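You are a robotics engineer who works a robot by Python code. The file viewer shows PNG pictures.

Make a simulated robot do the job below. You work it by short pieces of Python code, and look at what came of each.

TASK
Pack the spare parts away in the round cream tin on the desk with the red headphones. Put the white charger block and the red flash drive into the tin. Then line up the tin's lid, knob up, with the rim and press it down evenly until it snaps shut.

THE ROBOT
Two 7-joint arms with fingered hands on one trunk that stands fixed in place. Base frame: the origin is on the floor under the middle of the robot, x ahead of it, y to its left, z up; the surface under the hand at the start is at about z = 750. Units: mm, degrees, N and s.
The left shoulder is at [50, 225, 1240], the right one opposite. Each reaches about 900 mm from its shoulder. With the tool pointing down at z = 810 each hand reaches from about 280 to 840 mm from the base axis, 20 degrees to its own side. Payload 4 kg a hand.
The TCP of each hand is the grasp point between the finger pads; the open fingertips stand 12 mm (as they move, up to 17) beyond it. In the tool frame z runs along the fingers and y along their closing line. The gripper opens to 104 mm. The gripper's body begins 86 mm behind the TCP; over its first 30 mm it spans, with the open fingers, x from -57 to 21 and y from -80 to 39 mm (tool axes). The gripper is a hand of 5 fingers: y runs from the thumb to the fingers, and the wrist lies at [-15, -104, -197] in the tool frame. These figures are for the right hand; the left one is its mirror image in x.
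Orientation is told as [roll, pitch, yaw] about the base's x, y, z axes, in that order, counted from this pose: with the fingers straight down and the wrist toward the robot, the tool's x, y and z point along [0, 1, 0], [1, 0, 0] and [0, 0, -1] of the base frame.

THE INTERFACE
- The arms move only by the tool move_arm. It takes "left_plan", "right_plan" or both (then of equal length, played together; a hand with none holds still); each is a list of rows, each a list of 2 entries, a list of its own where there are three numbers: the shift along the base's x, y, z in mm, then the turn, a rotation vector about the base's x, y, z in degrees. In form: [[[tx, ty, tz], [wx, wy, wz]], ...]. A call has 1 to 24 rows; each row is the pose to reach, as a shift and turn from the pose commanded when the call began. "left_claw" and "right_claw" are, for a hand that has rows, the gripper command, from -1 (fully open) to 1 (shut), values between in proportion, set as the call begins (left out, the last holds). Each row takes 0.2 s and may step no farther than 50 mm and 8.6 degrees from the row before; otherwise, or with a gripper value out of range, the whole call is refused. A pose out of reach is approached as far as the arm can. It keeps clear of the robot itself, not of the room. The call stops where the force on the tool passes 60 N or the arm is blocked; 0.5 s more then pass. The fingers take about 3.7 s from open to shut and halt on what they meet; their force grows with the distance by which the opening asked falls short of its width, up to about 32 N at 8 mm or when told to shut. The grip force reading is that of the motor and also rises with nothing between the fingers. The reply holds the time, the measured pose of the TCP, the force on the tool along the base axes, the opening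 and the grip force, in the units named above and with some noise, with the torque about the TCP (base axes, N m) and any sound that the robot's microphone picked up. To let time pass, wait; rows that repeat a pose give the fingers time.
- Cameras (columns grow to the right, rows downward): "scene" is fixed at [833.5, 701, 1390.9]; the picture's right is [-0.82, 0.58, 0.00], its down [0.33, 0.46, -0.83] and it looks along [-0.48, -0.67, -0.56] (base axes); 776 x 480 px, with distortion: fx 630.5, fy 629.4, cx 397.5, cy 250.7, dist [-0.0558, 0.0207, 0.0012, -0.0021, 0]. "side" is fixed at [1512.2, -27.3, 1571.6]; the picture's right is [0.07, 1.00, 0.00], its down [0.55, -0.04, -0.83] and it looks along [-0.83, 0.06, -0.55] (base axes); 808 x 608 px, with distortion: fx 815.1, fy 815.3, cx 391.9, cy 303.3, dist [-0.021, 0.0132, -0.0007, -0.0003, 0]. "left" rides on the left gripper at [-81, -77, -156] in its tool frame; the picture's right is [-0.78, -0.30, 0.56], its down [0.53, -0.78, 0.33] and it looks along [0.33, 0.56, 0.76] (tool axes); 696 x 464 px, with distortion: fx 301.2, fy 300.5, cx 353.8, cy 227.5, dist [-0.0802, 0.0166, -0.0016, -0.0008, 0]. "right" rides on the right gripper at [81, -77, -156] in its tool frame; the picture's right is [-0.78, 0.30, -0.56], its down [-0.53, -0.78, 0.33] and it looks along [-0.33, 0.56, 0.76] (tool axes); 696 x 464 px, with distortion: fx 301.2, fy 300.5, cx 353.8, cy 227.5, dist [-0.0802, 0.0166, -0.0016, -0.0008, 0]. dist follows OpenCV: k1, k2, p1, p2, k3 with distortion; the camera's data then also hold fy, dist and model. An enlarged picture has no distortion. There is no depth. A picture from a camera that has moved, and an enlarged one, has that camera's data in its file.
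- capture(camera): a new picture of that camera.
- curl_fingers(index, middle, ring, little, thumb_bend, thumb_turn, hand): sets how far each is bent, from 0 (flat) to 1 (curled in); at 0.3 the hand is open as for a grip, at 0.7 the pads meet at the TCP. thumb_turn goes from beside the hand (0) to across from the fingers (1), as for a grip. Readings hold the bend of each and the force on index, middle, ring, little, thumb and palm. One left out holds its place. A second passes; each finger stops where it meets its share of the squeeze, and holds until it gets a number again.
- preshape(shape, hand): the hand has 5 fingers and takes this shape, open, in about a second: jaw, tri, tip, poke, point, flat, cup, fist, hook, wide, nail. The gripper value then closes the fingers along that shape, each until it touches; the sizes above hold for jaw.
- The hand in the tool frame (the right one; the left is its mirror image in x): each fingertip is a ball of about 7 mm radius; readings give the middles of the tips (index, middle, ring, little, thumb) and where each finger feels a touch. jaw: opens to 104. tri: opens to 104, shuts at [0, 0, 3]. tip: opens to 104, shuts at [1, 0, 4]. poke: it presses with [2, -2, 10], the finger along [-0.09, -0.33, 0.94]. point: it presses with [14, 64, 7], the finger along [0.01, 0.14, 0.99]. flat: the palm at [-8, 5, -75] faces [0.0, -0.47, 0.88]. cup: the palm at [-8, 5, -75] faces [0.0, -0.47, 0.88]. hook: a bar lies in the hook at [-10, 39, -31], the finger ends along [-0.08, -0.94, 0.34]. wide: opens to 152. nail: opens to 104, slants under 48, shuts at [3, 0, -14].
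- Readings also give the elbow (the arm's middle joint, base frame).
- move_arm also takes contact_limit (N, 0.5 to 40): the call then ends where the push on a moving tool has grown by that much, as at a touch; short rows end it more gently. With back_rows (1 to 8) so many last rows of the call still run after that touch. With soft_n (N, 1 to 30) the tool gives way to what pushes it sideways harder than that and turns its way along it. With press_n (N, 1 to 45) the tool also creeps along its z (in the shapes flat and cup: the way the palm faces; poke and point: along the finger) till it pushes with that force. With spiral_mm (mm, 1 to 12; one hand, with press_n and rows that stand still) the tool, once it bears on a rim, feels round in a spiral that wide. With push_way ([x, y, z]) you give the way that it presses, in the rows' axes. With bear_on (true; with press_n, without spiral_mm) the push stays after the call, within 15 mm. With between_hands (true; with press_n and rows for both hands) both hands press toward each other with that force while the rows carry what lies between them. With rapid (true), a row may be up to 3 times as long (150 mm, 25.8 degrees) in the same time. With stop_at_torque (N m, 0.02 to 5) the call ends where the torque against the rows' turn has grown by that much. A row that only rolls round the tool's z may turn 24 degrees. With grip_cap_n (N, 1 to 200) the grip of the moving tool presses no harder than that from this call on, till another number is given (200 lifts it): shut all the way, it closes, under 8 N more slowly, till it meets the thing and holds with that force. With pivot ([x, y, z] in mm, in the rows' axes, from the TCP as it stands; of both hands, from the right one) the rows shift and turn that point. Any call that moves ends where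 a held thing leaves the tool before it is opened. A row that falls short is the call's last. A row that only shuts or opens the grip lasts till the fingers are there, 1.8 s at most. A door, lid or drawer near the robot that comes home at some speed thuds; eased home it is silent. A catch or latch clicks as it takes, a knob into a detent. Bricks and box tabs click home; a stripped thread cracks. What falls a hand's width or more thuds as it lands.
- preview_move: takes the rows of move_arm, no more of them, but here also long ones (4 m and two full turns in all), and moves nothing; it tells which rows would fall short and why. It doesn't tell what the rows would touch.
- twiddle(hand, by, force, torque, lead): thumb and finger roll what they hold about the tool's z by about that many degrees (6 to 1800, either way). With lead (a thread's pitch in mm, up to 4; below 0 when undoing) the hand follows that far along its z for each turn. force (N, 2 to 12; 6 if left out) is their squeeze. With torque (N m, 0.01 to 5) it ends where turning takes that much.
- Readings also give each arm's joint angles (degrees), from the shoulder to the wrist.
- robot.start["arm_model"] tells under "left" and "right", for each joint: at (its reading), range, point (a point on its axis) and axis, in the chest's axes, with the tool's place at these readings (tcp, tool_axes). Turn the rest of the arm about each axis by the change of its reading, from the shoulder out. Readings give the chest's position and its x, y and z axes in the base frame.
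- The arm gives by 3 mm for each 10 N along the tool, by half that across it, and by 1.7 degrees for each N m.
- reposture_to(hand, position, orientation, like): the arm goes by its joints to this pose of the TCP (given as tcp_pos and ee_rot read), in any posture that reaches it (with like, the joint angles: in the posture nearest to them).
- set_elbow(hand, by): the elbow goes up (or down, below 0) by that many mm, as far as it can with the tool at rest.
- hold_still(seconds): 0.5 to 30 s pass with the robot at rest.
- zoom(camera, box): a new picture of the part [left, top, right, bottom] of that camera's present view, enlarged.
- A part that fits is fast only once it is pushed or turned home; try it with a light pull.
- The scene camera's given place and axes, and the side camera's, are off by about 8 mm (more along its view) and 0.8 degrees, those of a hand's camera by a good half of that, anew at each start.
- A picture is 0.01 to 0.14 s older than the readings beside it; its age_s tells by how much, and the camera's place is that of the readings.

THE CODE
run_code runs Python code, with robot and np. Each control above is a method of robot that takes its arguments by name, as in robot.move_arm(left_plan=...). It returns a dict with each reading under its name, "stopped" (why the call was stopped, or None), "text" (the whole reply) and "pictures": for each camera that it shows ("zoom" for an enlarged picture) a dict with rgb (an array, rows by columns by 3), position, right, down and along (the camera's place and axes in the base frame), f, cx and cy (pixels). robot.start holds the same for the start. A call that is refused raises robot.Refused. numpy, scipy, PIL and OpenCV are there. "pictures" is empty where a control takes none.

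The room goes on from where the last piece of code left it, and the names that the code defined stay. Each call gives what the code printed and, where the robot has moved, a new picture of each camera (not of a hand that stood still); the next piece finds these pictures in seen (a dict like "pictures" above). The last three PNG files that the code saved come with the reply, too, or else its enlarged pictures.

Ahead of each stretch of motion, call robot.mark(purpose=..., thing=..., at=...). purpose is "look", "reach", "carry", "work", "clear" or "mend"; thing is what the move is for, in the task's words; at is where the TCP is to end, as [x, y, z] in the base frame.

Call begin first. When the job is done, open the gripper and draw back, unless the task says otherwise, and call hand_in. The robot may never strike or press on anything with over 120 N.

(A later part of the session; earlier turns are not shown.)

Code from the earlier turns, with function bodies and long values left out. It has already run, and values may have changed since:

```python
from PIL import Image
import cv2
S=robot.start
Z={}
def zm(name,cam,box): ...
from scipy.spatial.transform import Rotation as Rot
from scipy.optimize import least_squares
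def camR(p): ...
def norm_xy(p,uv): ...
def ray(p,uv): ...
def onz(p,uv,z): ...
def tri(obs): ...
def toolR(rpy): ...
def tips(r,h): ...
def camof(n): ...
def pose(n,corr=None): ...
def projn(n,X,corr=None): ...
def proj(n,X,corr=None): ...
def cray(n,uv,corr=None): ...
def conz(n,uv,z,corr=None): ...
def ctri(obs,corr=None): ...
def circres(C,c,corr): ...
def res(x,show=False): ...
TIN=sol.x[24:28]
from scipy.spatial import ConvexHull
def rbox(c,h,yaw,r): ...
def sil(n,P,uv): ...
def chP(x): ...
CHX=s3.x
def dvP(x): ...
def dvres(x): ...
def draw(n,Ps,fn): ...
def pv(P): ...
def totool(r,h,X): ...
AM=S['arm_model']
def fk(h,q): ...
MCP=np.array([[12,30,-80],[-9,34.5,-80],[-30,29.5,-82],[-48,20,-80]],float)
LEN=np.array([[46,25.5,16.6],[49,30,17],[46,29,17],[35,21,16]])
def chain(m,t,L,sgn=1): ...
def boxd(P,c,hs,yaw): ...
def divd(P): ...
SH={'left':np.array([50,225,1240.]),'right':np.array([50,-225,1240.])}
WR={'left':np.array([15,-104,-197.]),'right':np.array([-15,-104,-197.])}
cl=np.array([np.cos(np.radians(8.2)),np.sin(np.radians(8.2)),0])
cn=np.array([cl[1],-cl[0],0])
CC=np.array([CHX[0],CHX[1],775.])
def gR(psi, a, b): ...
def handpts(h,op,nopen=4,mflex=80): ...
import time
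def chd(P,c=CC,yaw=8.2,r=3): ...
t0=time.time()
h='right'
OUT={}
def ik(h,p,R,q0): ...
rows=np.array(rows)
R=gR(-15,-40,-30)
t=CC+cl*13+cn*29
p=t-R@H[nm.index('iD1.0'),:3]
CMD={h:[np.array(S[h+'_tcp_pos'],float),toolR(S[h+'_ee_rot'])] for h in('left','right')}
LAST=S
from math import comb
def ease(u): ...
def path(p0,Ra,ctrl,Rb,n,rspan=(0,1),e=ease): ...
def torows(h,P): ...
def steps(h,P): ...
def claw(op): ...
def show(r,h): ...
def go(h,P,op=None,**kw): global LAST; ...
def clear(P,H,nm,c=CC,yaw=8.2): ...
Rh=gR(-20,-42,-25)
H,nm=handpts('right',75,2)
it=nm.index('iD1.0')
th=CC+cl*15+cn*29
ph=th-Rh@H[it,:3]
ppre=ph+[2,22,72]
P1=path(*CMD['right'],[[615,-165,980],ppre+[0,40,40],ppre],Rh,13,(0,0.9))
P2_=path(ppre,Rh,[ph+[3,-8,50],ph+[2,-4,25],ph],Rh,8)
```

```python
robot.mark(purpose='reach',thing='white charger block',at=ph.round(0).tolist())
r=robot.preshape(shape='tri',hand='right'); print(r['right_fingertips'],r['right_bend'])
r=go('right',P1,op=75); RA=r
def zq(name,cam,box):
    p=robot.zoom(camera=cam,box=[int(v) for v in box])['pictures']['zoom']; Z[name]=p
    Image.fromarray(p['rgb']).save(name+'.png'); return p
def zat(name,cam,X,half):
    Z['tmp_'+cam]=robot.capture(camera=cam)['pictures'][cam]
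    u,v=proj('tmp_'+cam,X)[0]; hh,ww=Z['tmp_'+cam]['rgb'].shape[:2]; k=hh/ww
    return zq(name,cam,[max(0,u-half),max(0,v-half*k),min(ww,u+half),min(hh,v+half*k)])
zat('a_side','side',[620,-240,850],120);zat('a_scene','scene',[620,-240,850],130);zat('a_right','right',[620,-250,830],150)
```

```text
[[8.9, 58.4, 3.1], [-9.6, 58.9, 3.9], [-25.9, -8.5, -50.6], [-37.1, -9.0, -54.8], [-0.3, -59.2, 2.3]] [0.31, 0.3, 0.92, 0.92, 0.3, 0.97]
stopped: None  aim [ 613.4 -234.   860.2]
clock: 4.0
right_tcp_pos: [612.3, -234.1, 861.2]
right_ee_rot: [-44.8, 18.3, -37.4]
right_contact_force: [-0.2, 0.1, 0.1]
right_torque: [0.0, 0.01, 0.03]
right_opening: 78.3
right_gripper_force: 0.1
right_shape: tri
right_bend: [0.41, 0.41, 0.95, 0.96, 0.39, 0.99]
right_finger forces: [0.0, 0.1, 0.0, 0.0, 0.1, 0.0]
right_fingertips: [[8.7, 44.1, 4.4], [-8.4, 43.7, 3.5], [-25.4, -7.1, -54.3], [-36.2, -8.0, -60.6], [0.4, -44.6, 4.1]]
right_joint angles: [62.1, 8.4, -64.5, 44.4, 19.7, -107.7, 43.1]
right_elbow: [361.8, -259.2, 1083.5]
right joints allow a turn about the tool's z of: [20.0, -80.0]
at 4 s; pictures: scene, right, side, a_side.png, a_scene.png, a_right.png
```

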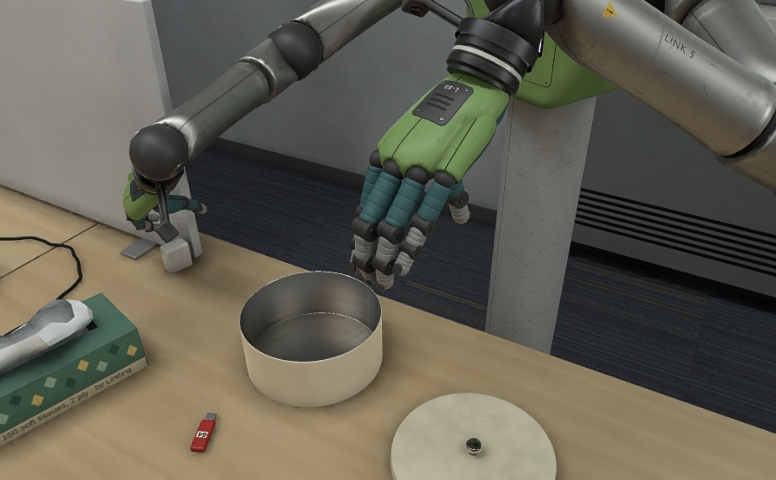

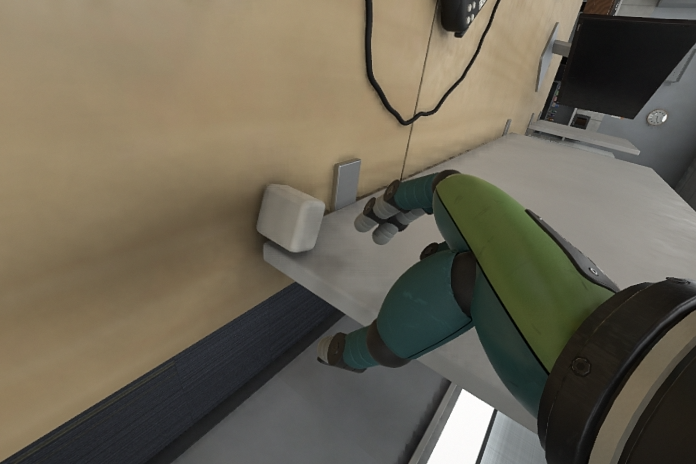

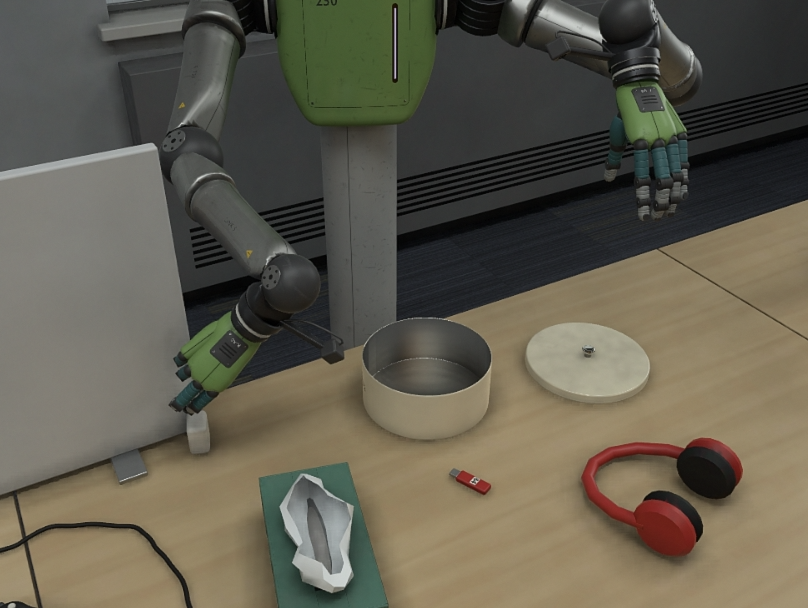

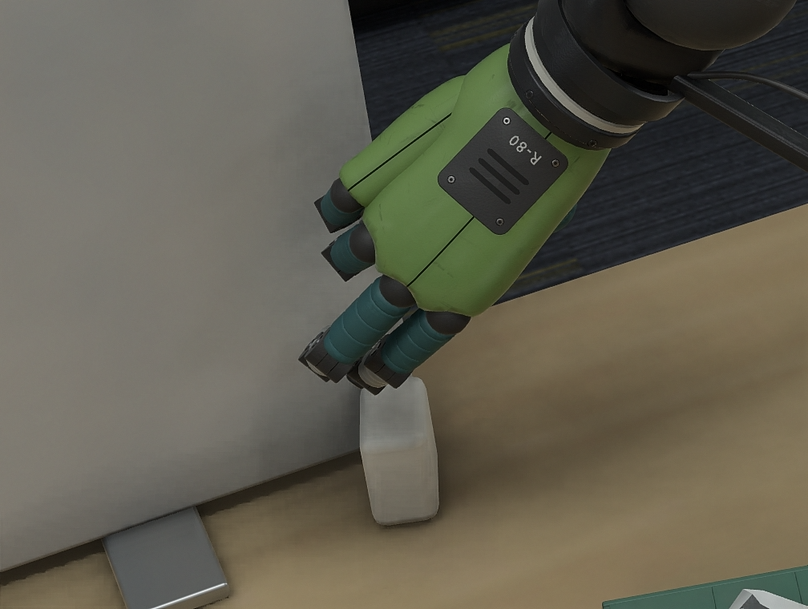

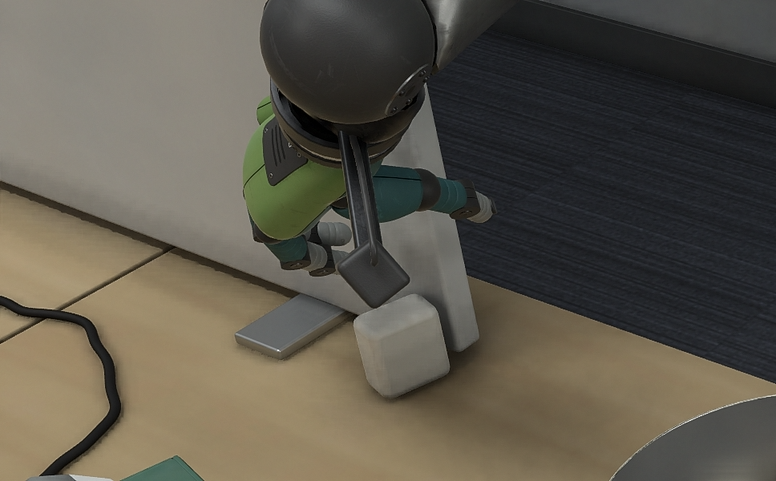

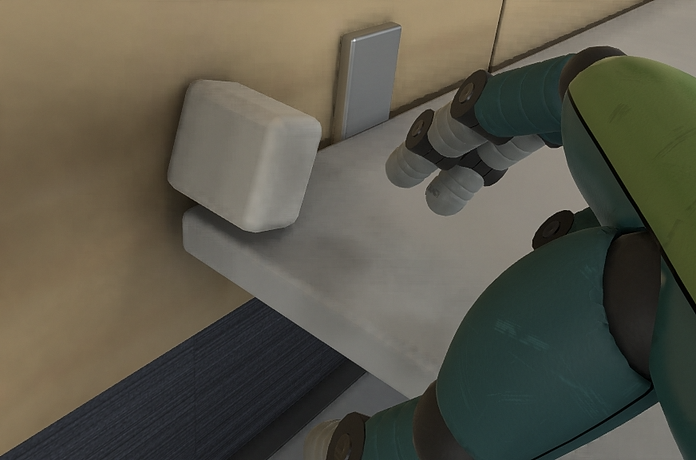

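```python
def handT(h,T):
    T=np.array(T,float).copy()
    if h=='left': T[:,0]*=-1
    out=[]; names=[]
    def seg(nm,a,b,ra,rb,n=4):
        for u in np.linspace(0,1,n): out.append([*(np.array(a)*(1-u)+np.array(b)*u),ra*(1-u)+rb*u]); names.append(nm+'%.1f'%u)
    for i in range(4):
        P=chain(MCP[i],T[i],LEN[i]); n='imrl'[i]
        seg(n+'P',P[0],P[1],12,11);seg(n+'M',P[1],P[2],11,9.5);seg(n+'D',P[2],P[3],9.5,7.3)
        seg(n+'palm',MCP[i],[MCP[i][0]*.6-6,-45,-125],13,20,5)
    P=chain(np.array([8,-28,-92.]),T[4],np.array([46,31.5,22]),-1)
    seg('tP',P[0],P[1],17,14);seg('tM',P[1],P[2],13,11);seg('tD',P[2],P[3],11,8)
    seg('wrist',[-15,-55,-135],[-15,-104,-197],38,45)
    seg('cam',[20,-77,-156],[81,-77,-156],12,22); seg('camb',[81,-77,-156],[86,-85,-167],24,26,2)
    out=np.array(out)
    if h=='left': out[:,0]*=-1
    return out,names
def overlay(n,Ps=(),hand=None,circ=(),fn=None):
    im=Z[n]['rgb'].copy()
    for P in Ps:
        q=proj(n,P); Hh=ConvexHull(q); cv2.polylines(im,[q[Hh.vertices].round().astype(np.int32)],True,(255,0,0),1)
    for c in circ:
        a=np.linspace(0,2*np.pi,180); X=np.c_[c[0]+c[3]*np.cos(a),c[1]+c[3]*np.sin(a),0*a+c[2]]
        for u,d in zip(proj(n,X),projn(n,X)[1]):
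            if d>10 and np.abs(u).max()<5000: cv2.circle(im,tuple(int(round(v)) for v in u),0,(255,0,0),1)
    if hand is not None:
        X,rr=hand
        for u,d,r_ in zip(proj(n,X),projn(n,X)[1],rr):
            if d>30: cv2.circle(im,tuple(int(round(v)) for v in u),int(r_*Z[n]['f']/d),(255,255,0),1)
    Image.fromarray(im).save(fn or 'o_'+n+'.png')
H,nm=handT('right',RA['right_fingertips'])
sel=[i for i,n in enumerate(nm) if n[1:] in('P1.0','M1.0','D1.0')]
X=np.array(RA['right_tcp_pos'])+H[:,:3]@toolR(RA['right_ee_rot']).T
for n in('a_right','a_side','a_scene'): overlay(n,[chP(CHX)],(X[sel],H[sel,3]))
ph=th-Rh@H[nm.index('iD1.0'),:3]+[0.5,0,0]
P2_=path(ppre,Rh,[ph+[3,-6,50],ph+[2,-3,25],ph],Rh,8); clear(P2_,H,nm)
```

```text
[ 613.6 -237.6  857.6] div 24 lM1.0  ch 27 iD1.0  table 78  w 646
[ 614.1 -245.6  850.7] div 21 lM1.0  ch 21 iD1.0  table 71  w 648
[ 614.3 -253.3  840.2] div 17 tD1.0  ch 14 iD1.0  table 60  w 650
[ 614.2 -258.   827.5] div 12 tD1.0  ch 10 iD0.7  table 48  w 654
[ 613.7 -259.4  814.2] div 11 tD1.0  ch 7 iD0.3  table 34  w 658
[ 613.1 -258.9  802.3] div 12 tD1.0  ch 6 iD0.3  table 22  w 662
[ 612.5 -258.   793.9] div 13 tD1.0  ch 5 iD0.3  table 14  w 665
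[ 612.2 -257.6  790.6] div 14 tD1.0  ch 5 iD0.3  table 11  w 666
at 4 s; pictures: o_a_right.png, o_a_side.png, o_a_scene.png
```

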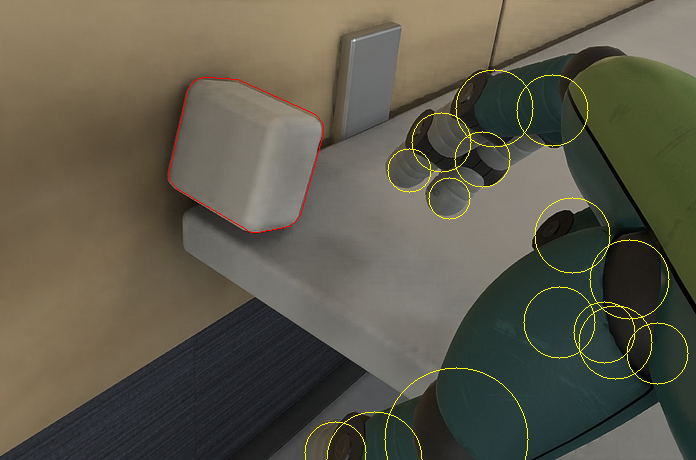

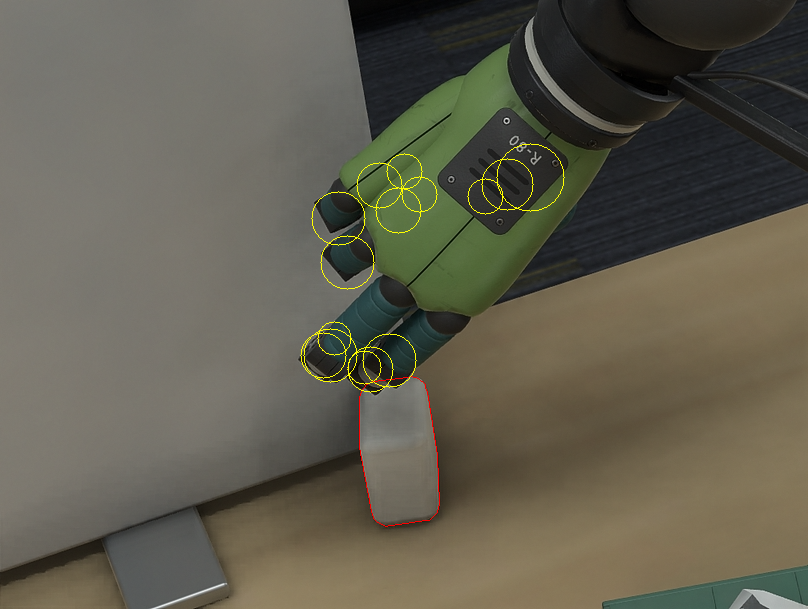

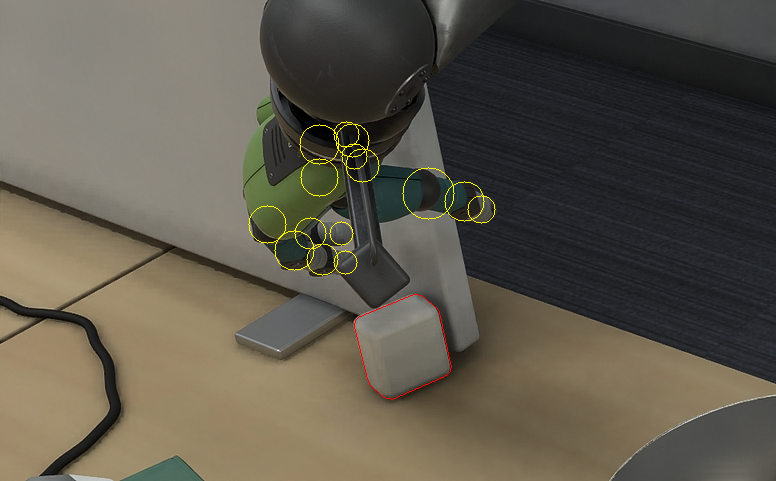

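```python
from scipy.optimize import minimize
def tippath(t0,Ra,ctrl,Rb,n,tl,rspan=(0,1),e=ease):
    return [(p-R@tl,R) for p,R in path(t0,Ra,ctrl,Rb,n,rspan,e)]
def simpush(P,H,mu=1.0,r=5):
    q=np.array([CC[0],CC[1],np.radians(8.2)]); c=14.; Xp=P[0][0]+H[:,:3]@P[0][1].T; log=[]
    for p,R in P[1:]:
        X=p+H[:,:3]@R.T; dX=X-Xp; cen=np.array([q[0],q[1],775]); yw=np.degrees(q[2])
        d=chd(Xp,cen,yw,r)-H[:,3]; A=[];b=[]; ct=[]
        for j in np.where(d<1.0)[0]:
            g=np.array([(chd(Xp[j]+e*.01,cen,yw,r)-chd(Xp[j],cen,yw,r))/.01 for e in np.eye(3)])
            if np.linalg.norm(g[:2])<.3: ct.append('TOP'+nm[j]); continue
            cp=Xp[j]-g*H[j,3]; n_=-g[:2]/np.linalg.norm(g[:2]); t_=np.array([-n_[1],n_[0]]); rr=cp[:2]-q[:2]; Jc=np.array([[1,0,-rr[1]],[0,1,rr[0]]])
            if d[j]<.3: ct.append(nm[j]+'@%.0f'%cp[2])
            for s_ in(-1,1): v=n_+s_*mu*t_; A.append(v@Jc); b.append(v@dX[j,:2]-d[j])
        for sx in(-1,1):
            for sy in(-1,1):
                k=cen+Rot.from_euler('z',q[2]).apply([sx*(22.5-r),sy*(14.1-r),0]); dd=divd(k)-r
                if dd<1:
                    g=np.array([(divd(k+e*.01)-divd(k))/.01 for e in np.eye(3)])[:2]; rr=k[:2]-g*r-q[:2]; Jc=np.array([[1,0,-rr[1]],[0,1,rr[0]]]); t_=np.array([-g[1],g[0]])
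                    if dd<.3: ct.append('div')
                    for s_ in(-1,1): A.append((g+s_*.5*t_)@Jc); b.append(-dd)
        if A:
            A=np.array(A)/[1,1,c];b=np.array(b)
            s=minimize(lambda v:v@v,np.zeros(3),jac=lambda v:2*v,constraints={'type':'ineq','fun':lambda v:A@v-b,'jac':lambda v:A},method='SLSQP')
            if s.success: q+=s.x/[1,1,c]
            else: ct.append('JAM')
        log.append((q[0],q[1],np.degrees(q[2]),ct)); Xp=X
    return log
tl=H[nm.index('iD1.0'),:3]; t0=ph+Rh@tl; print(t0)
for d in ([2,38,3],[6,42,3],[10,48,3],[-3,42,3]):
  Rg=gR(-30,-32,-8)
  for mu in(0.6,1.2):
    L=simpush([(ph,Rh)]+tippath(t0,Rh,[t0+[5,20,0],t0+d],Rg,90,tl,(0.2,1),lambda u:u),H,mu)
    print(d,mu)
    for l in L[14::15]: print('   ',np.array(l[:3]),l[3])
clear(tippath(t0,Rh,[t0+[5,20,0],t0+[6,42,3]],Rg,9,tl,(0.2,1)),H,nm)
```

```text
[ 645.  -278.8  768. ]
[2, 38, 3] 0.6
    [ 625.6 -252.2    8.2] []
    [ 624.7 -250.2   18.8] ['iD0.7@772']
    [ 624.1 -248.4   30.1] ['iD0.7@772', 'iD1.0@769']
    [ 623.6 -246.3   41.9] ['iD1.0@769']
    [ 623.  -244.3   53.3] ['iD1.0@770']
    [ 621.5 -241.6   62.8] ['mD1.0@781']
[2, 38, 3] 1.2
    [ 625.6 -252.2    8.2] []
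    [ 624.8 -250.2   18.9] ['iD0.7@772']
    [ 624.1 -248.4   30.2] ['iD0.7@772', 'iD1.0@769']
    [ 623.6 -246.3   42. ] ['iD1.0@769']
    [ 623.3 -244.2   54.1] ['iD1.0@770']
    [ 621.9 -240.8   63.7] ['mD1.0@781']
[6, 42, 3] 0.6
    [ 625.6 -252.2    8.2] []
    [ 625.  -250.2   19.7] ['iD0.7@772']
    [ 624.7 -248.3   32. ] ['iD0.7@772', 'iD1.0@769']
    [ 624.5 -246.1   44.4] ['iD1.0@769']
    [ 623.9 -244.5   54.7] ['iD1.0@770']
    [ 622.9 -242.6   63.7] ['mD1.0@781']
[6, 42, 3] 1.2
    [ 625.6 -252.2    8.2] []
    [ 625.  -250.2   19.8] ['iD0.7@772']
    [ 624.9 -248.3   32.4] ['iD0.7@772', 'iD1.0@769']
    [ 625.2 -246.    45.9] ['iD1.0@769']
    [ 625.2 -243.9   57.6] ['iD1.0@770']
    [ 624.1 -240.4   69.5] ['mD1.0@781']
[10, 48, 3] 0.6
    [ 625.6 -252.2    8.2] []
    [ 625.2 -250.1   20.9] ['iD0.7@772']
    [ 625.  -248.    34.4] ['iD0.7@772', 'iD1.0@769']
    [ 624.7 -245.9   46.9] ['iD1.0@769']
    [ 624.2 -244.7   55.4] ['iD1.0@770']
    [ 623.4 -243.3   63.3] ['mD1.0@781']
[10, 48, 3] 1.2
    [ 625.6 -252.2    8.4] []
    [ 625.2 -250.1   21.1] ['iD0.7@772']
    [ 625.7 -247.9   35.5] ['iD0.7@772', 'iD1.0@769']
    [ 626.  -245.5   49.8] ['iD1.0@769']
    [ 625.9 -243.8   59.9] []
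    [ 625.2 -241.4   70.7] []
[-3, 42, 3] 0.6
    [ 625.6 -252.2    8.2] []
    [ 624.3 -249.9   19.5] ['iD0.7@772']
    [ 622.9 -247.8   31.6] ['iD0.7@772', 'iD1.0@769']
    [ 621.5 -245.4   44.8] ['iD1.0@769']
    [ 620.1 -242.8   58.9] ['iD1.0@770', 'div']
    [ 615.6 -236.8   75.3] ['div']
[-3, 42, 3] 1.2
    [ 625.6 -252.2    8.3] []
    [ 624.3 -249.9   19.6] ['iD0.7@772']
    [ 623.  -247.8   31.7] ['iD0.7@772', 'iD1.0@769']
    [ 621.5 -245.3   44.9] ['iD1.0@769']
    [ 620.2 -242.8   59.1] ['iD1.0@770', 'div']
    [ 619.1 -241.2   62.2] ['iD0.3@779', 'iD0.7@775', 'iD1.0@771', 'mD0.7@784', 'mD1.0@781', 'div', 'JAM']
[ 612.5 -256.2  790.6] div 15 tD1.0  ch 4 iD0.3  table 11  w 667
[ 613.4 -252.5  790.7] div 17 lM1.0  ch 1 iD0.3  table 11  w 668
[ 614.  -247.2  790.2] div 19 lM1.0  ch -3 iD0.7  table 11  w 666
[ 614.3 -240.9  789.3] div 19 lM1.0  ch -8 iD1.0  table 11  w 659
[ 614.1 -234.2  788. ] div 19 lM1.0  ch -6 iD1.0  table 12  w 650
[ 613.8 -227.7  786.8] div 18 lM1.0  ch -11 mD1.0  table 12  w 641
[ 613.3 -222.2  785.6] div 17 lM1.0  ch -12 mD1.0  table 13  w 632
[ 613.  -218.3  784.8] div 18 lM1.0  ch -11 mD1.0  table 13  w 626
[ 612.8 -216.8  784.5] div 18 lM0.7  ch -11 mD1.0  table 14  w 623
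at 4 s; pictures: none, as the robot has not moved
```

```python
r=go('right',P2_,contact_limit=4)
print(tips(r,'right'))
zat('b_side','side',[630,-250,790],70);zat('b_right','right',[620,-255,785],150)
```

```text
stopped: None  aim [ 612.2 -257.6  790.6]
clock: 7.7
right_tcp_pos: [610.5, -257.5, 793.3]
right_ee_rot: [-44.8, 18.3, -37.4]
right_contact_force: [0.1, -1.0, -0.5]
right_torque: [0.03, 0.03, 0.01]
right_opening: 78.3
right_gripper_force: 0.1
right_shape: tri
right_bend: [0.41, 0.41, 0.95, 0.96, 0.39, 0.99]
right_finger forces: [0.1, 0.1, 0.0, 0.0, 0.0, 0.1]
right_fingertips: [[8.7, 44.1, 4.4], [-8.4, 43.7, 3.5], [-25.4, -7.1, -54.3], [-36.2, -8.0, -60.6], [0.4, -44.6, 4.1]]
right_joint angles: [58.9, 5.4, -64.8, 32.1, 17.7, -96.2, 43.1]
right_elbow: [355.0, -240.6, 1066.5]
right joints allow a turn about the tool's z of: [10.0, -70.0]
[[ 643.3 -278.7  770.7]
 [ 639.2 -290.   782.8]
 [ 631.5 -248.1  849.1]
 [ 631.9 -252.4  860.9]
 [ 574.5 -233.2  804.3]]
at 8 s; pictures: scene, right, side, b_side.png, b_right.png
```

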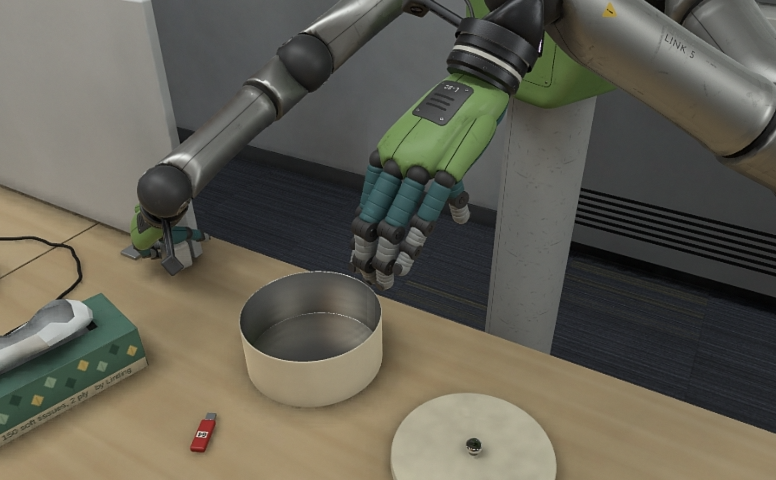

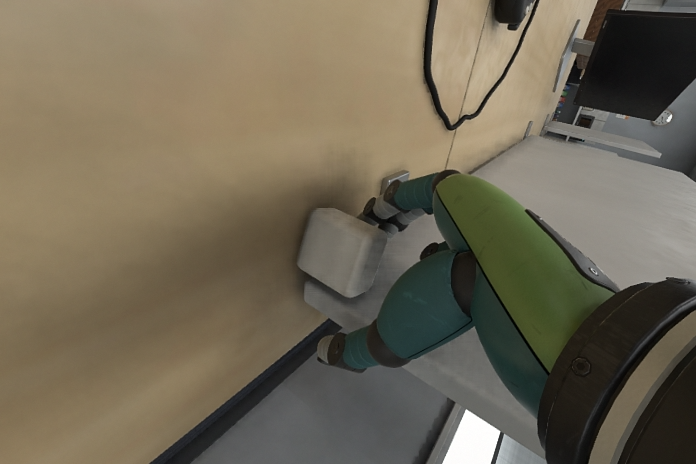

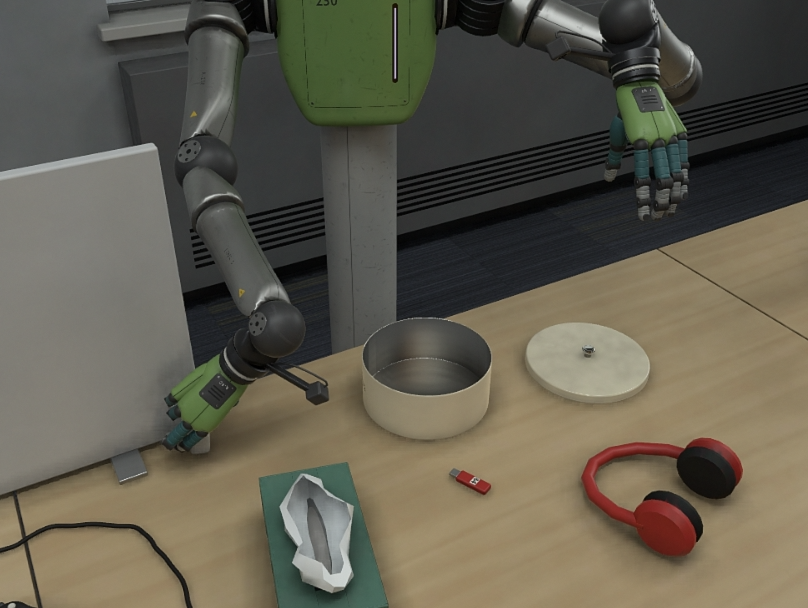

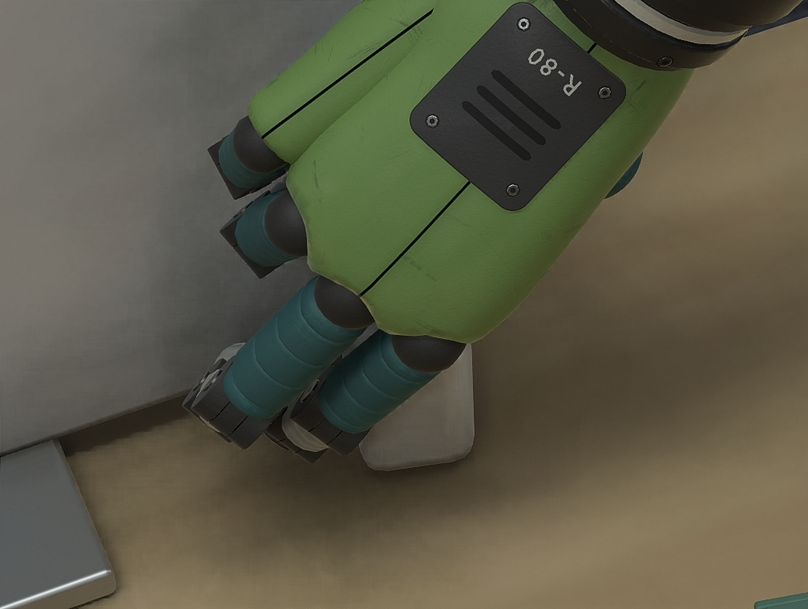

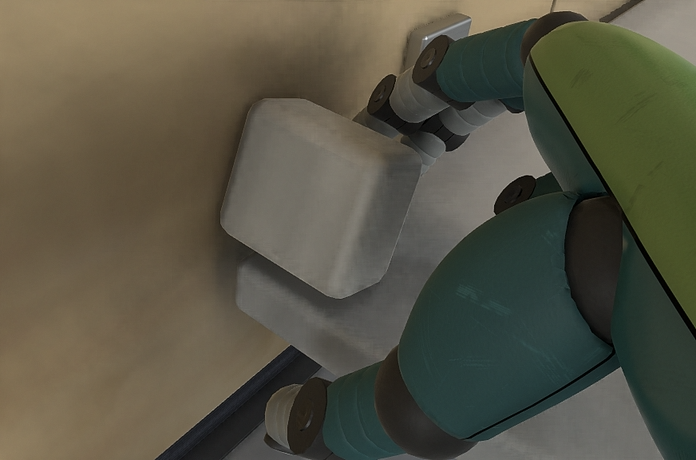

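```python
def now(h):
    r=robot.capture(camera=h); return r
r=now('right'); print(r.get('right_tcp_pos'),r.get('clock'))
Rg=gR(-30,-32,-8)
P3=tippath(t0,Rh,[t0+[6,20,-3],t0+[5,41,1]],Rg,9,tl,(0.2,1))
pv_=robot.preview_move(right_plan=torows('right',P3)); print(pv_['text'],t0+[5,41,1])
robot.mark(purpose='work',thing='white charger block (slide it out from the divider)',at=P3[-1][0].round(0).tolist())
r=go('right',P3,contact_limit=6); RB=r
print(tips(r,'right'))
zat('c_side','side',[625,-240,785],70);zat('c_scene','scene',[625,-240,785],70);zat('c_right','right',[620,-240,780],150)
```

```text
None None
every row is in reach
right fingertips at the last pose, as now bent (base frame): [[649.0, -238.0, 770.0], [641.0, -251.0, 780.0], [615.0, -212.0, 844.0], [612.0, -217.0, 855.0], [572.0, -195.0, 786.0]] [ 650.  -237.8  769. ]
stopped: None  aim [ 611.8 -217.8  782.5]
clock: 10.1
right_tcp_pos: [610.8, -217.6, 783.6]
right_ee_rot: [-32.0, 6.8, -34.4]
right_contact_force: [0.4, -0.6, 0.0]
right_torque: [0.03, -0.02, 0.0]
right_opening: 78.3
right_gripper_force: 0.1
right_shape: tri
right_bend: [0.41, 0.41, 0.95, 0.96, 0.39, 0.99]
right_finger forces: [0.1, 0.1, 0.0, 0.1, 0.0, 0.1]
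right_fingertips: [[8.1, 45.1, 4.2], [-8.4, 43.7, 3.5], [-25.4, -7.1, -54.3], [-36.2, -8.0, -60.6], [0.4, -44.6, 4.1]]
right_joint angles: [53.1, 12.6, -66.6, 55.3, 14.3, -96.9, 61.2]
right_elbow: [331.8, -284.5, 1038.3]
right joints allow a turn about the tool's z of: [30.0, -100.0]
[[ 649.6 -238.5  770.5]
 [ 641.7 -249.6  779.9]
 [ 614.9 -211.6  843.5]
 [ 611.9 -216.7  854.6]
 [ 572.9 -193.8  785.2]]
at 10 s; pictures: scene, right, side, c_side.png, c_scene.png, c_right.png
```

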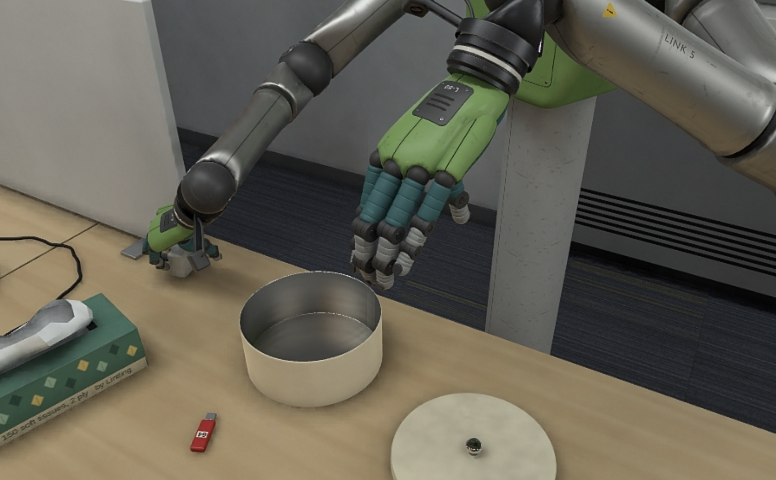

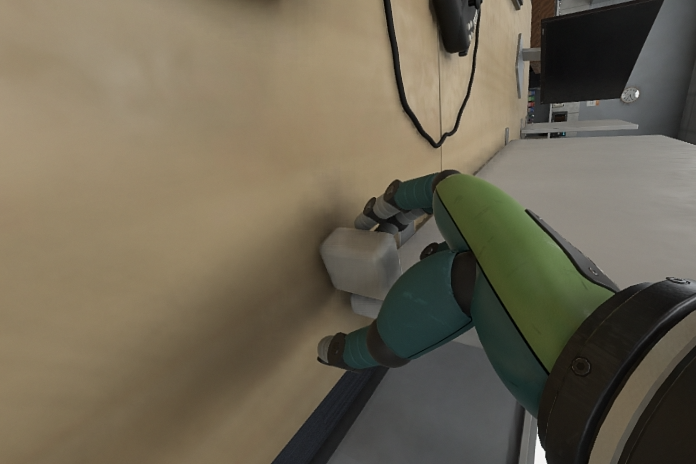

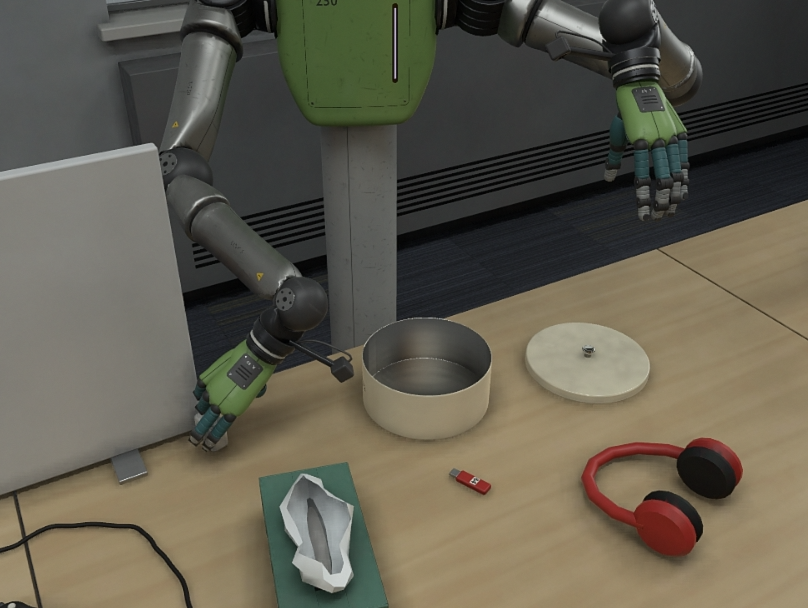

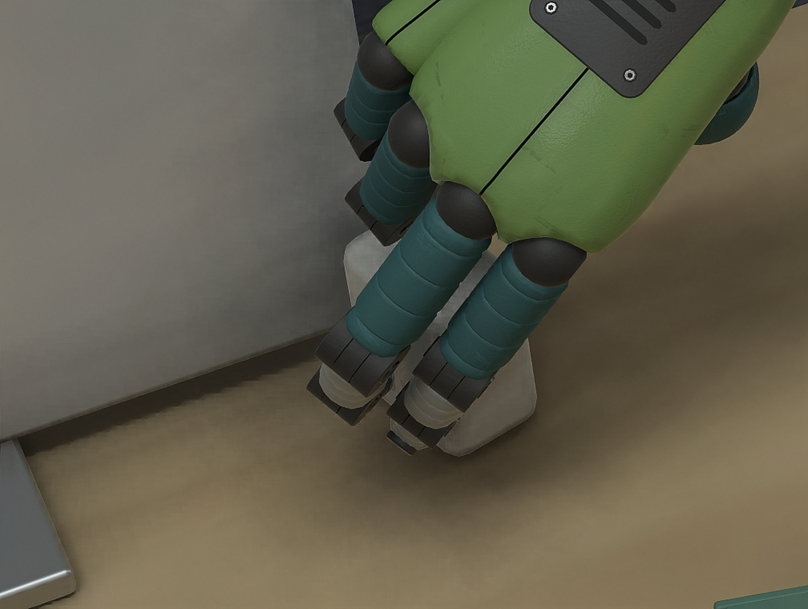

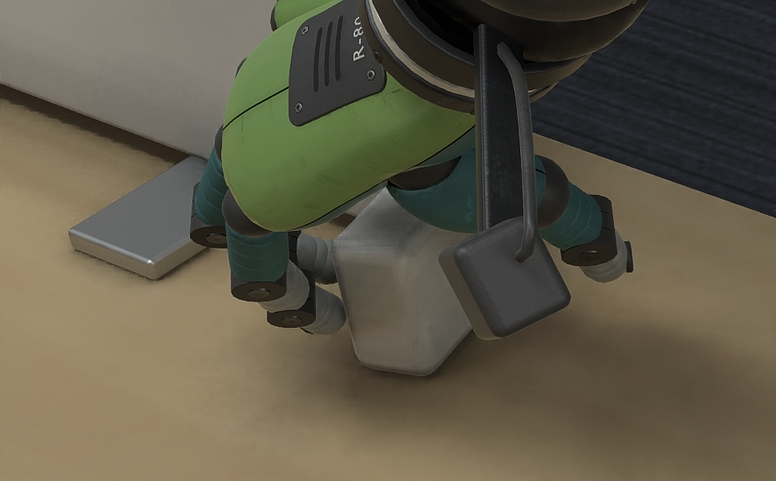

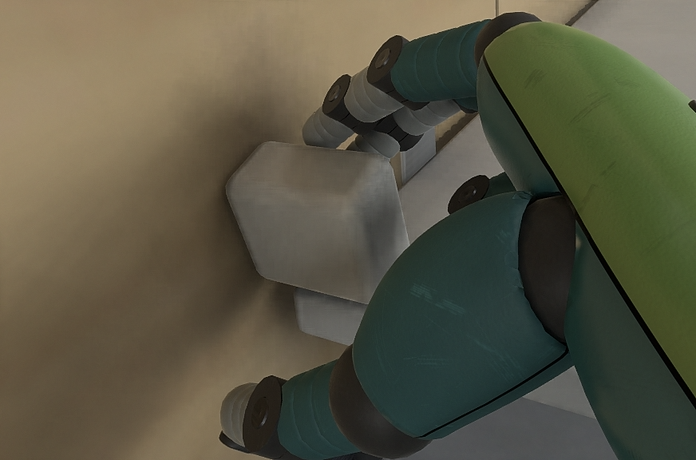

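```python
CH2={'c_side':[(344,262),(350,300),(360,236),(533,375),(536,408),(500,437),(462,456)],
'c_scene':[(334,250),(352,335),(365,366),(420,376),(455,348),(360,216)],
'c_right':[(226,190),(245,162),(275,141),(330,148),(385,158),(403,215),(245,245),(270,280),(340,297)]}
def chP2(x): y=CHX.copy(); y[0],y[1],y[5]=x; return chP(y)
s5=least_squares(lambda x:np.concatenate([sil(n,chP2(x),uv) for n,uv in CH2.items()]),[623,-241,60],diff_step=1e-4); print(s5.x,s5.fun)
C2=np.array([s5.x[0],s5.x[1],775]); y2=s5.x[2]; l2=np.array([np.cos(np.radians(y2)),np.sin(np.radians(y2)),0]); n2=np.array([l2[1],-l2[0],0])
print((tips(RB,'right')-C2)@np.array([l2,n2,[0,0,1]]).T)
def triT(op): return [[8,op/2+6,4],[-8.4,op/2+6,3.5],[-25.4,-7.1,-54.3],[-36.2,-8,-60.6],[0,-op/2-6.5,4]]
for a in(-32,-28,-24,-20):
  for s_ in (3,6):
    Rg2=gR(y2-90,a,0); pg=C2+l2*s_+[0,0,6]
    Hc,nm=handT('right',triT(28)); print(a,s_,end=' '); clear([(pg,Rg2)],Hc,nm,C2,y2)
```

```text
[ 621.4 -233.9   41.2] [ 0.2  0.3 -0.5 -0.3  0.1  0.1  0.3 -0.1  0.4  0.5 -0.1 -0.6  0.   0.4 -0.3 -0.  -0.3 -0.4 -0.4  0.8  0.3  0.1]
[[ 18.2  22.1  -4.5]
 [  4.9  25.2   4.9]
 [  9.8 -21.1  68.5]
 [  4.3 -19.2  79.6]
 [-10.1 -62.1  10.2]]
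-32 3 [ 623.6 -231.9  781. ] div 15 lM1.0  ch -2 tD1.0  table 16  w 654
-32 6 [ 625.9 -230.   781. ] div 17 lM1.0  ch -2 tD1.0  table 16  w 656
-28 3 [ 623.6 -231.9  781. ] div 10 lM1.0  ch -2 tD1.0  table 16  w 641
-28 6 [ 625.9 -230.   781. ] div 13 lM1.0  ch -2 tD1.0  table 16  w 644
-24 3 [ 623.6 -231.9  781. ] div 7 lM1.0  ch -2 tD1.0  table 17  w 629
-24 6 [ 625.9 -230.   781. ] div 9 lM1.0  ch -2 tD1.0  table 17  w 632
-20 3 [ 623.6 -231.9  781. ] div 3 lM1.0  ch -2 tD1.0  table 17  w 617
-20 6 [ 625.9 -230.   781. ] div 6 lM1.0  ch -2 tD1.0  table 17  w 619
at 10 s; pictures: none, as the robot has not moved
```

```python
Rg2=gR(y2-90,-30,0); pg=C2+l2*4+[0,0,6]
P4=path(*CMD['right'],[pg],Rg2,3,e=lambda u:np.sin(u*np.pi/2)*.5+.5*u); print(steps('right',P4))
P4+= [P4[-1]]*9
robot.mark(purpose='reach',thing='white charger block',at=pg.round(0).tolist())
r=go('right',P4,op=0,grip_cap_n=12); RC=r
print((tips(r,'right')-C2)@np.array([l2,n2,[0,0,1]]).T)
zat('d_side','side',[625,-240,785],70);zat('d_scene','scene',[625,-240,785],70);zat('d_right','right',[620,-240,780],150)
```

```text
(np.float64(7.686223018711474), np.float64(6.7904669921713054))
stopped: None  aim [ 624.4 -231.3  781. ]
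clock: 12.9
right_tcp_pos: [622.8, -232.3, 782.1]
right_ee_rot: [-29.9, 0.0, -49.0]
right_contact_force: [-0.1, -0.4, 0.1]
right_mean force: [-0.04, -0.18, 0.35]
right_torque: [-0.02, -0.02, 0.0]
right_opening: 19.1
right_gripper_force: 11.7
right_shape: tri
right_bend: [0.65, 0.66, 0.97, 0.98, 0.57, 1.0]
right_finger forces: [5.8, 5.8, 0.0, 0.0, 11.7, 0.1]
right_fingertips: [[8.1, 12.8, 4.2], [-9.1, 11.6, 4.6], [-26.0, -6.4, -57.6], [-35.1, -7.8, -64.2], [0.3, -24.7, 2.6]]
right_touch: [[8.6, 8.6, 3.7], [-9.6, 6.4, 3.6], -, -, [-1.0, -19.8, 2.7]]
right_joint angles: [54.7, 7.6, -64.5, 43.5, 10.5, -98.1, 72.8]
right_elbow: [339.5, -252.5, 1044.2]
right joints allow a turn about the tool's z of: [20.0, -110.0]
[[  7.   12.5  -0.6]
 [ -8.1  11.3   7.6]
 [  8.3  -6.7  70. ]
 [  3.7  -8.1  80.3]
 [  1.2 -25.    4.7]]
at 13 s; pictures: scene, right, side, d_side.png, d_scene.png, d_right.png
```

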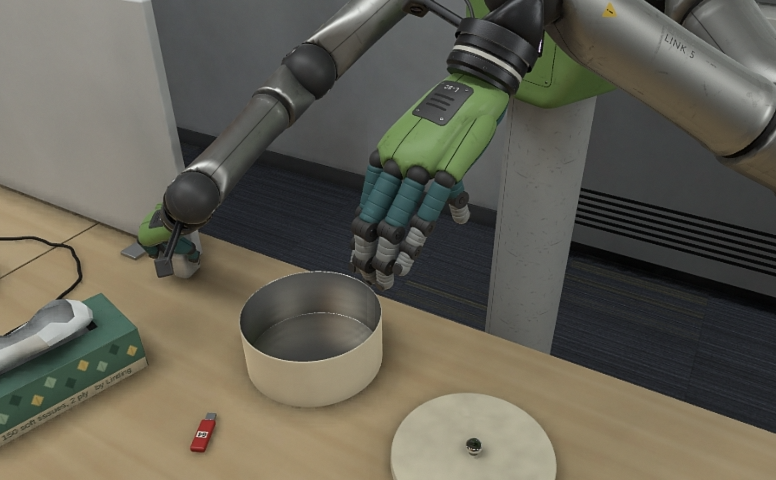

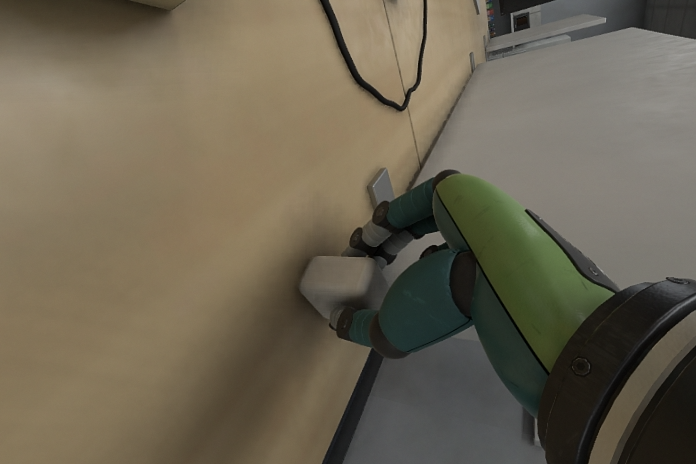

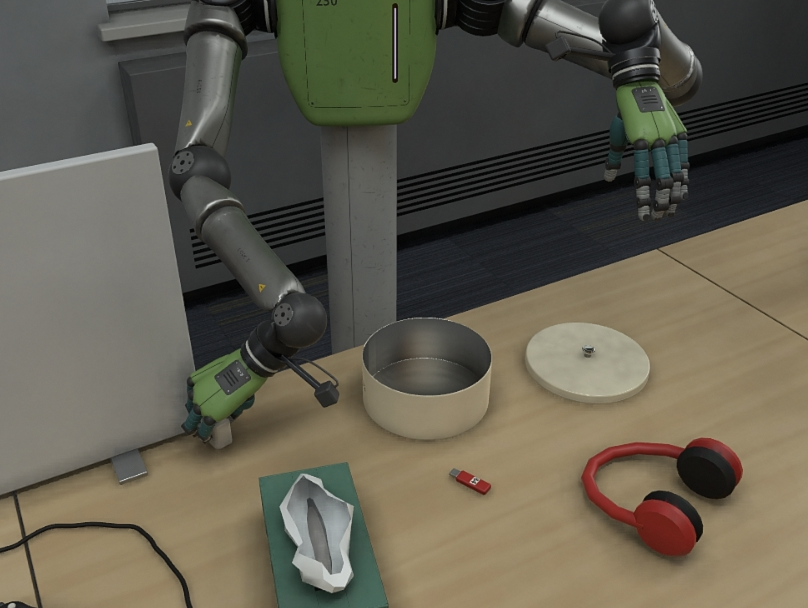

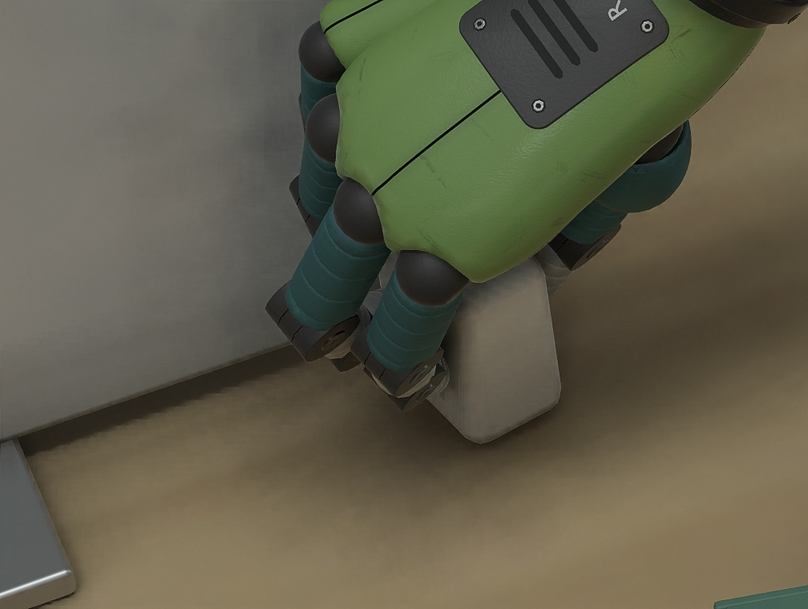

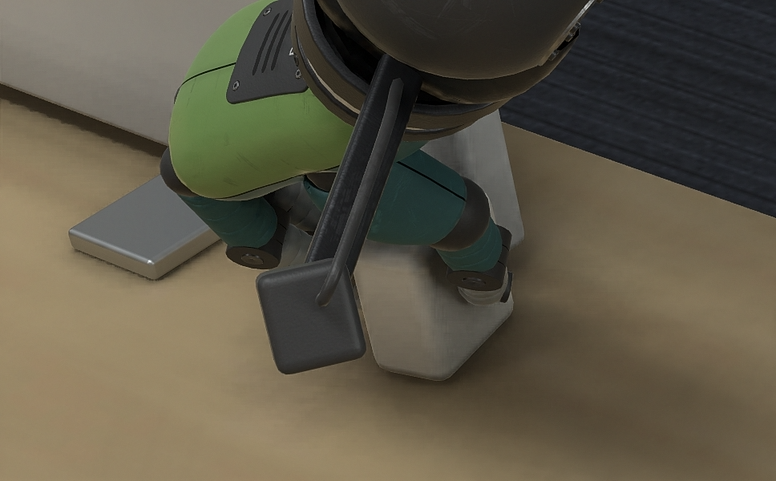

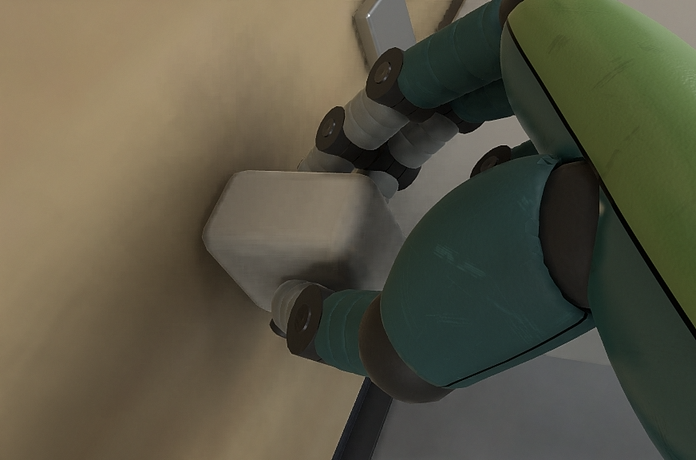

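```python
def tind(P):
    rr=np.linalg.norm(P[...,:2]-TIN[:2],axis=-1)-TIN[3]+0.5
    return np.hypot(rr,np.maximum(P[...,2]-TIN[2],0))-0.5
Ho,nm=handT('right',triT(52)); Rc=toolR(RC['right_ee_rot'])
C3=C2-n2*6.5
chT=(rbox(C3,[22.5,14.1,25.3],y2,0.1)[::400]-np.array(RC['right_tcp_pos']))@Rc
rows=[]
for psi in range(-20,71,10):
    R=gR(psi,-30,0); best=None
    for dx in range(-30,41,10):
        for dy in(-50,-40,-30):
            p=np.array([TIN[0]+dx,TIN[1]+dy,783]); X=p+Ho[:,:3]@R.T; d=tind(X)-Ho[:,3]; dc=tind(p+chT@R.T).min()
            s=[min(d.min(),dc),d.min(),dc,psi,dx,dy,np.linalg.norm(p+R@WR['right']-SH['right'])]
            if best is None or s[0]>best[0][0]: best=(s,nm[d.argmin()],p)
    print(np.array(best[0]),best[1],ik('right',best[2],R,RC['right_joint angles']))
```

```text
[ 29.9  30.7  29.9 -20.  -20.  -30.  628.9] tM1.0 (array([  48.6,  -14.6,  -78.1,   52. ,    4.4, -104.4,   73. ]), np.float64(0.0005603973100638522))
[ 30.4  30.4  35.  -10.  -10.  -30.  614.6] mP1.0 (array([  49. ,  -11. ,  -80.8,   57.9,    4.2, -100.1,   67.4]), np.float64(0.0005985003131861006))
[ 30.1  30.1  33.7   0.  -10.  -30.  593.7] tP1.0 (array([ 49.1,  -6.6, -83.6,  65.6,   4.2, -96.5,  62.6]), np.float64(0.0008614218433683869))
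[ 31.6  31.6  36.3  10.    0.  -30.  579.9] mP1.0 (array([ 50. ,  -2.9, -85.6,  70.2,   4.5, -90.4,  57. ]), np.float64(0.0010447653988864645))
[ 29.9  29.9  35.2  20.    0.  -30.  561.1] tP1.0 (array([ 50.7,   1.2, -87.7,  76. ,   4.9, -84.8,  52.1]), np.float64(0.0013044179061127096))
[ 32.1  32.1  34.5  30.   10.  -30.  551. ] mP1.0 (array([ 52.1,   4.8, -89.1,  78.9,   6.1, -76.9,  46.2]), np.float64(0.0015473219785146263))
[ 28.5  28.5  33.4  40.   10.  -30.  537.2] tP1.0 (array([ 53.3,   8.7, -91. ,  82.8,   7.5, -69.5,  40.7]), np.float64(0.0018753717414588447))
[ 29.4  29.4  29.6  50.   20.  -30.  534.1] tM1.0 (array([ 55.4,  11.7, -92.6,  83.7,  10.5, -60. ,  33.9]), np.float64(0.0023455325602723433))
[ 24.   24.   28.7  60.   20.  -30.  528.2] tP1.0 (array([ 58. ,  14.8, -95.5,  85.2,  14.2, -51. ,  27.7]), np.float64(0.0030263730744297325))
[ 20.7  20.7  22.4  70.   30.  -30.  534.2] tM1.0 (array([  62.7,   16.4, -100.5,   83.6,   20.6,  -39.6,   21. ]), np.float64(0.004402111515605441))
at 13 s; pictures: none, as the robot has not moved
```

```python
def apath(p0,Ra,ctrl,Rb,n,rspan=(0,1),e=ease):
    C=np.array([p0]+[np.array(c,float) for c in ctrl]); m=len(C)-1; u=np.linspace(0,1,400)[:,None]
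    B=sum(comb(m,k)*u**k*(1-u)**(m-k)*C[k] for k in range(m+1)); s=np.r_[0,np.cumsum(np.linalg.norm(np.diff(B,axis=0),axis=1))]; s/=s[-1]
    rv=Rot.from_matrix(Rb@Ra.T).as_rotvec(); out=[]
    for i in range(1,n+1):
        p=np.array([np.interp(e(i/n),s,B[:,k]) for k in range(3)]); v=ease(np.clip((i/n-rspan[0])/(rspan[1]-rspan[0]),0,1))
        out.append((p,Rot.from_rotvec(rv*v).as_matrix()@Ra))
    return out
Rp=gR(10,-30,0); pp=np.array([541,51,781.])
P5=apath(*CMD['right'],[pg+[4,25,150],[600,-100,940],pp+[0,0,215],pp+[0,0,140],pp+[0,0,14]],Rp,21,(0.12,0.8))
Hc,nm=handT('right',RC['right_fingertips']); print(steps('right',P5))
for p,R in P5:
    X=p+Hc[:,:3]@R.T; Y=p+chT@R.T
    print(p,'hand div %.0f tin %.0f | charger div %.0f tin %.0f'%((divd(X)-Hc[:,3]).min(),(tind(X)-Hc[:,3]).min(),divd(Y).min(),tind(Y).min()))
print(robot.preview_move(right_plan=torows('right',P5))['text'])
```

```text
(np.float64(34.82029780533764), np.float64(6.161669451946862))
[ 624.5 -230.7  784.2] hand div 14 tin 98 | charger div 12 tin 204
[ 624.6 -229.   793.2] hand div 15 tin 101 | charger div 13 tin 202
[ 624.7 -225.4  807.4] hand div 17 tin 105 | charger div 15 tin 198
[ 624.3 -219.3  825.7] hand div 20 tin 110 | charger div 18 tin 192
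[ 622.9 -209.3  846.9] hand div 24 tin 115 | charger div 23 tin 182
[ 620.1 -194.4  869.1] hand div 33 tin 122 | charger div 34 tin 166
[ 615.3 -174.1  890.3] hand div 48 tin 131 | charger div 51 tin 147
[ 608.5 -149.   908.9] hand div 71 tin 134 | charger div 75 tin 126
[ 600.1 -120.3  924.1] hand div 99 tin 125 | charger div 102 tin 106
[590.3 -89.2 935.5] hand div 130 tin 115 | charger div 133 tin 89
[579.6 -56.8 942.4] hand div 164 tin 105 | charger div 166 tin 79
[568.4 -24.2 943.7] hand div 198 tin 95 | charger div 200 tin 76
[557.5   6.5 936.3] hand div 231 tin 88 | charger div 232 tin 69
[548.8  30.4 917.3] hand div 257 tin 79 | charger div 257 tin 52
[544.   43.2 891.1] hand div 271 tin 63 | charger div 271 tin 35
[542.   48.4 864.8] hand div 277 tin 48 | charger div 277 tin 30
[541.3  50.3 841.4] hand div 279 tin 42 | charger div 279 tin 32
[541.   50.9 822. ] hand div 280 tin 39 | charger div 280 tin 32
[541.   51.  807.4] hand div 280 tin 38 | charger div 280 tin 32
[541.   51.  798.2] hand div 280 tin 37 | charger div 280 tin 32
[541.  51. 795.] hand div 280 tin 37 | charger div 280 tin 32
every row is in reach
right fingertips at the last pose, as now bent (base frame): [[552.0, 58.0, 789.0], [553.0, 43.0, 797.0], [532.0, 57.0, 859.0], [532.0, 50.0, 870.0], [515.0, 45.0, 794.0]]
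at 13 s; pictures: scene, side
```

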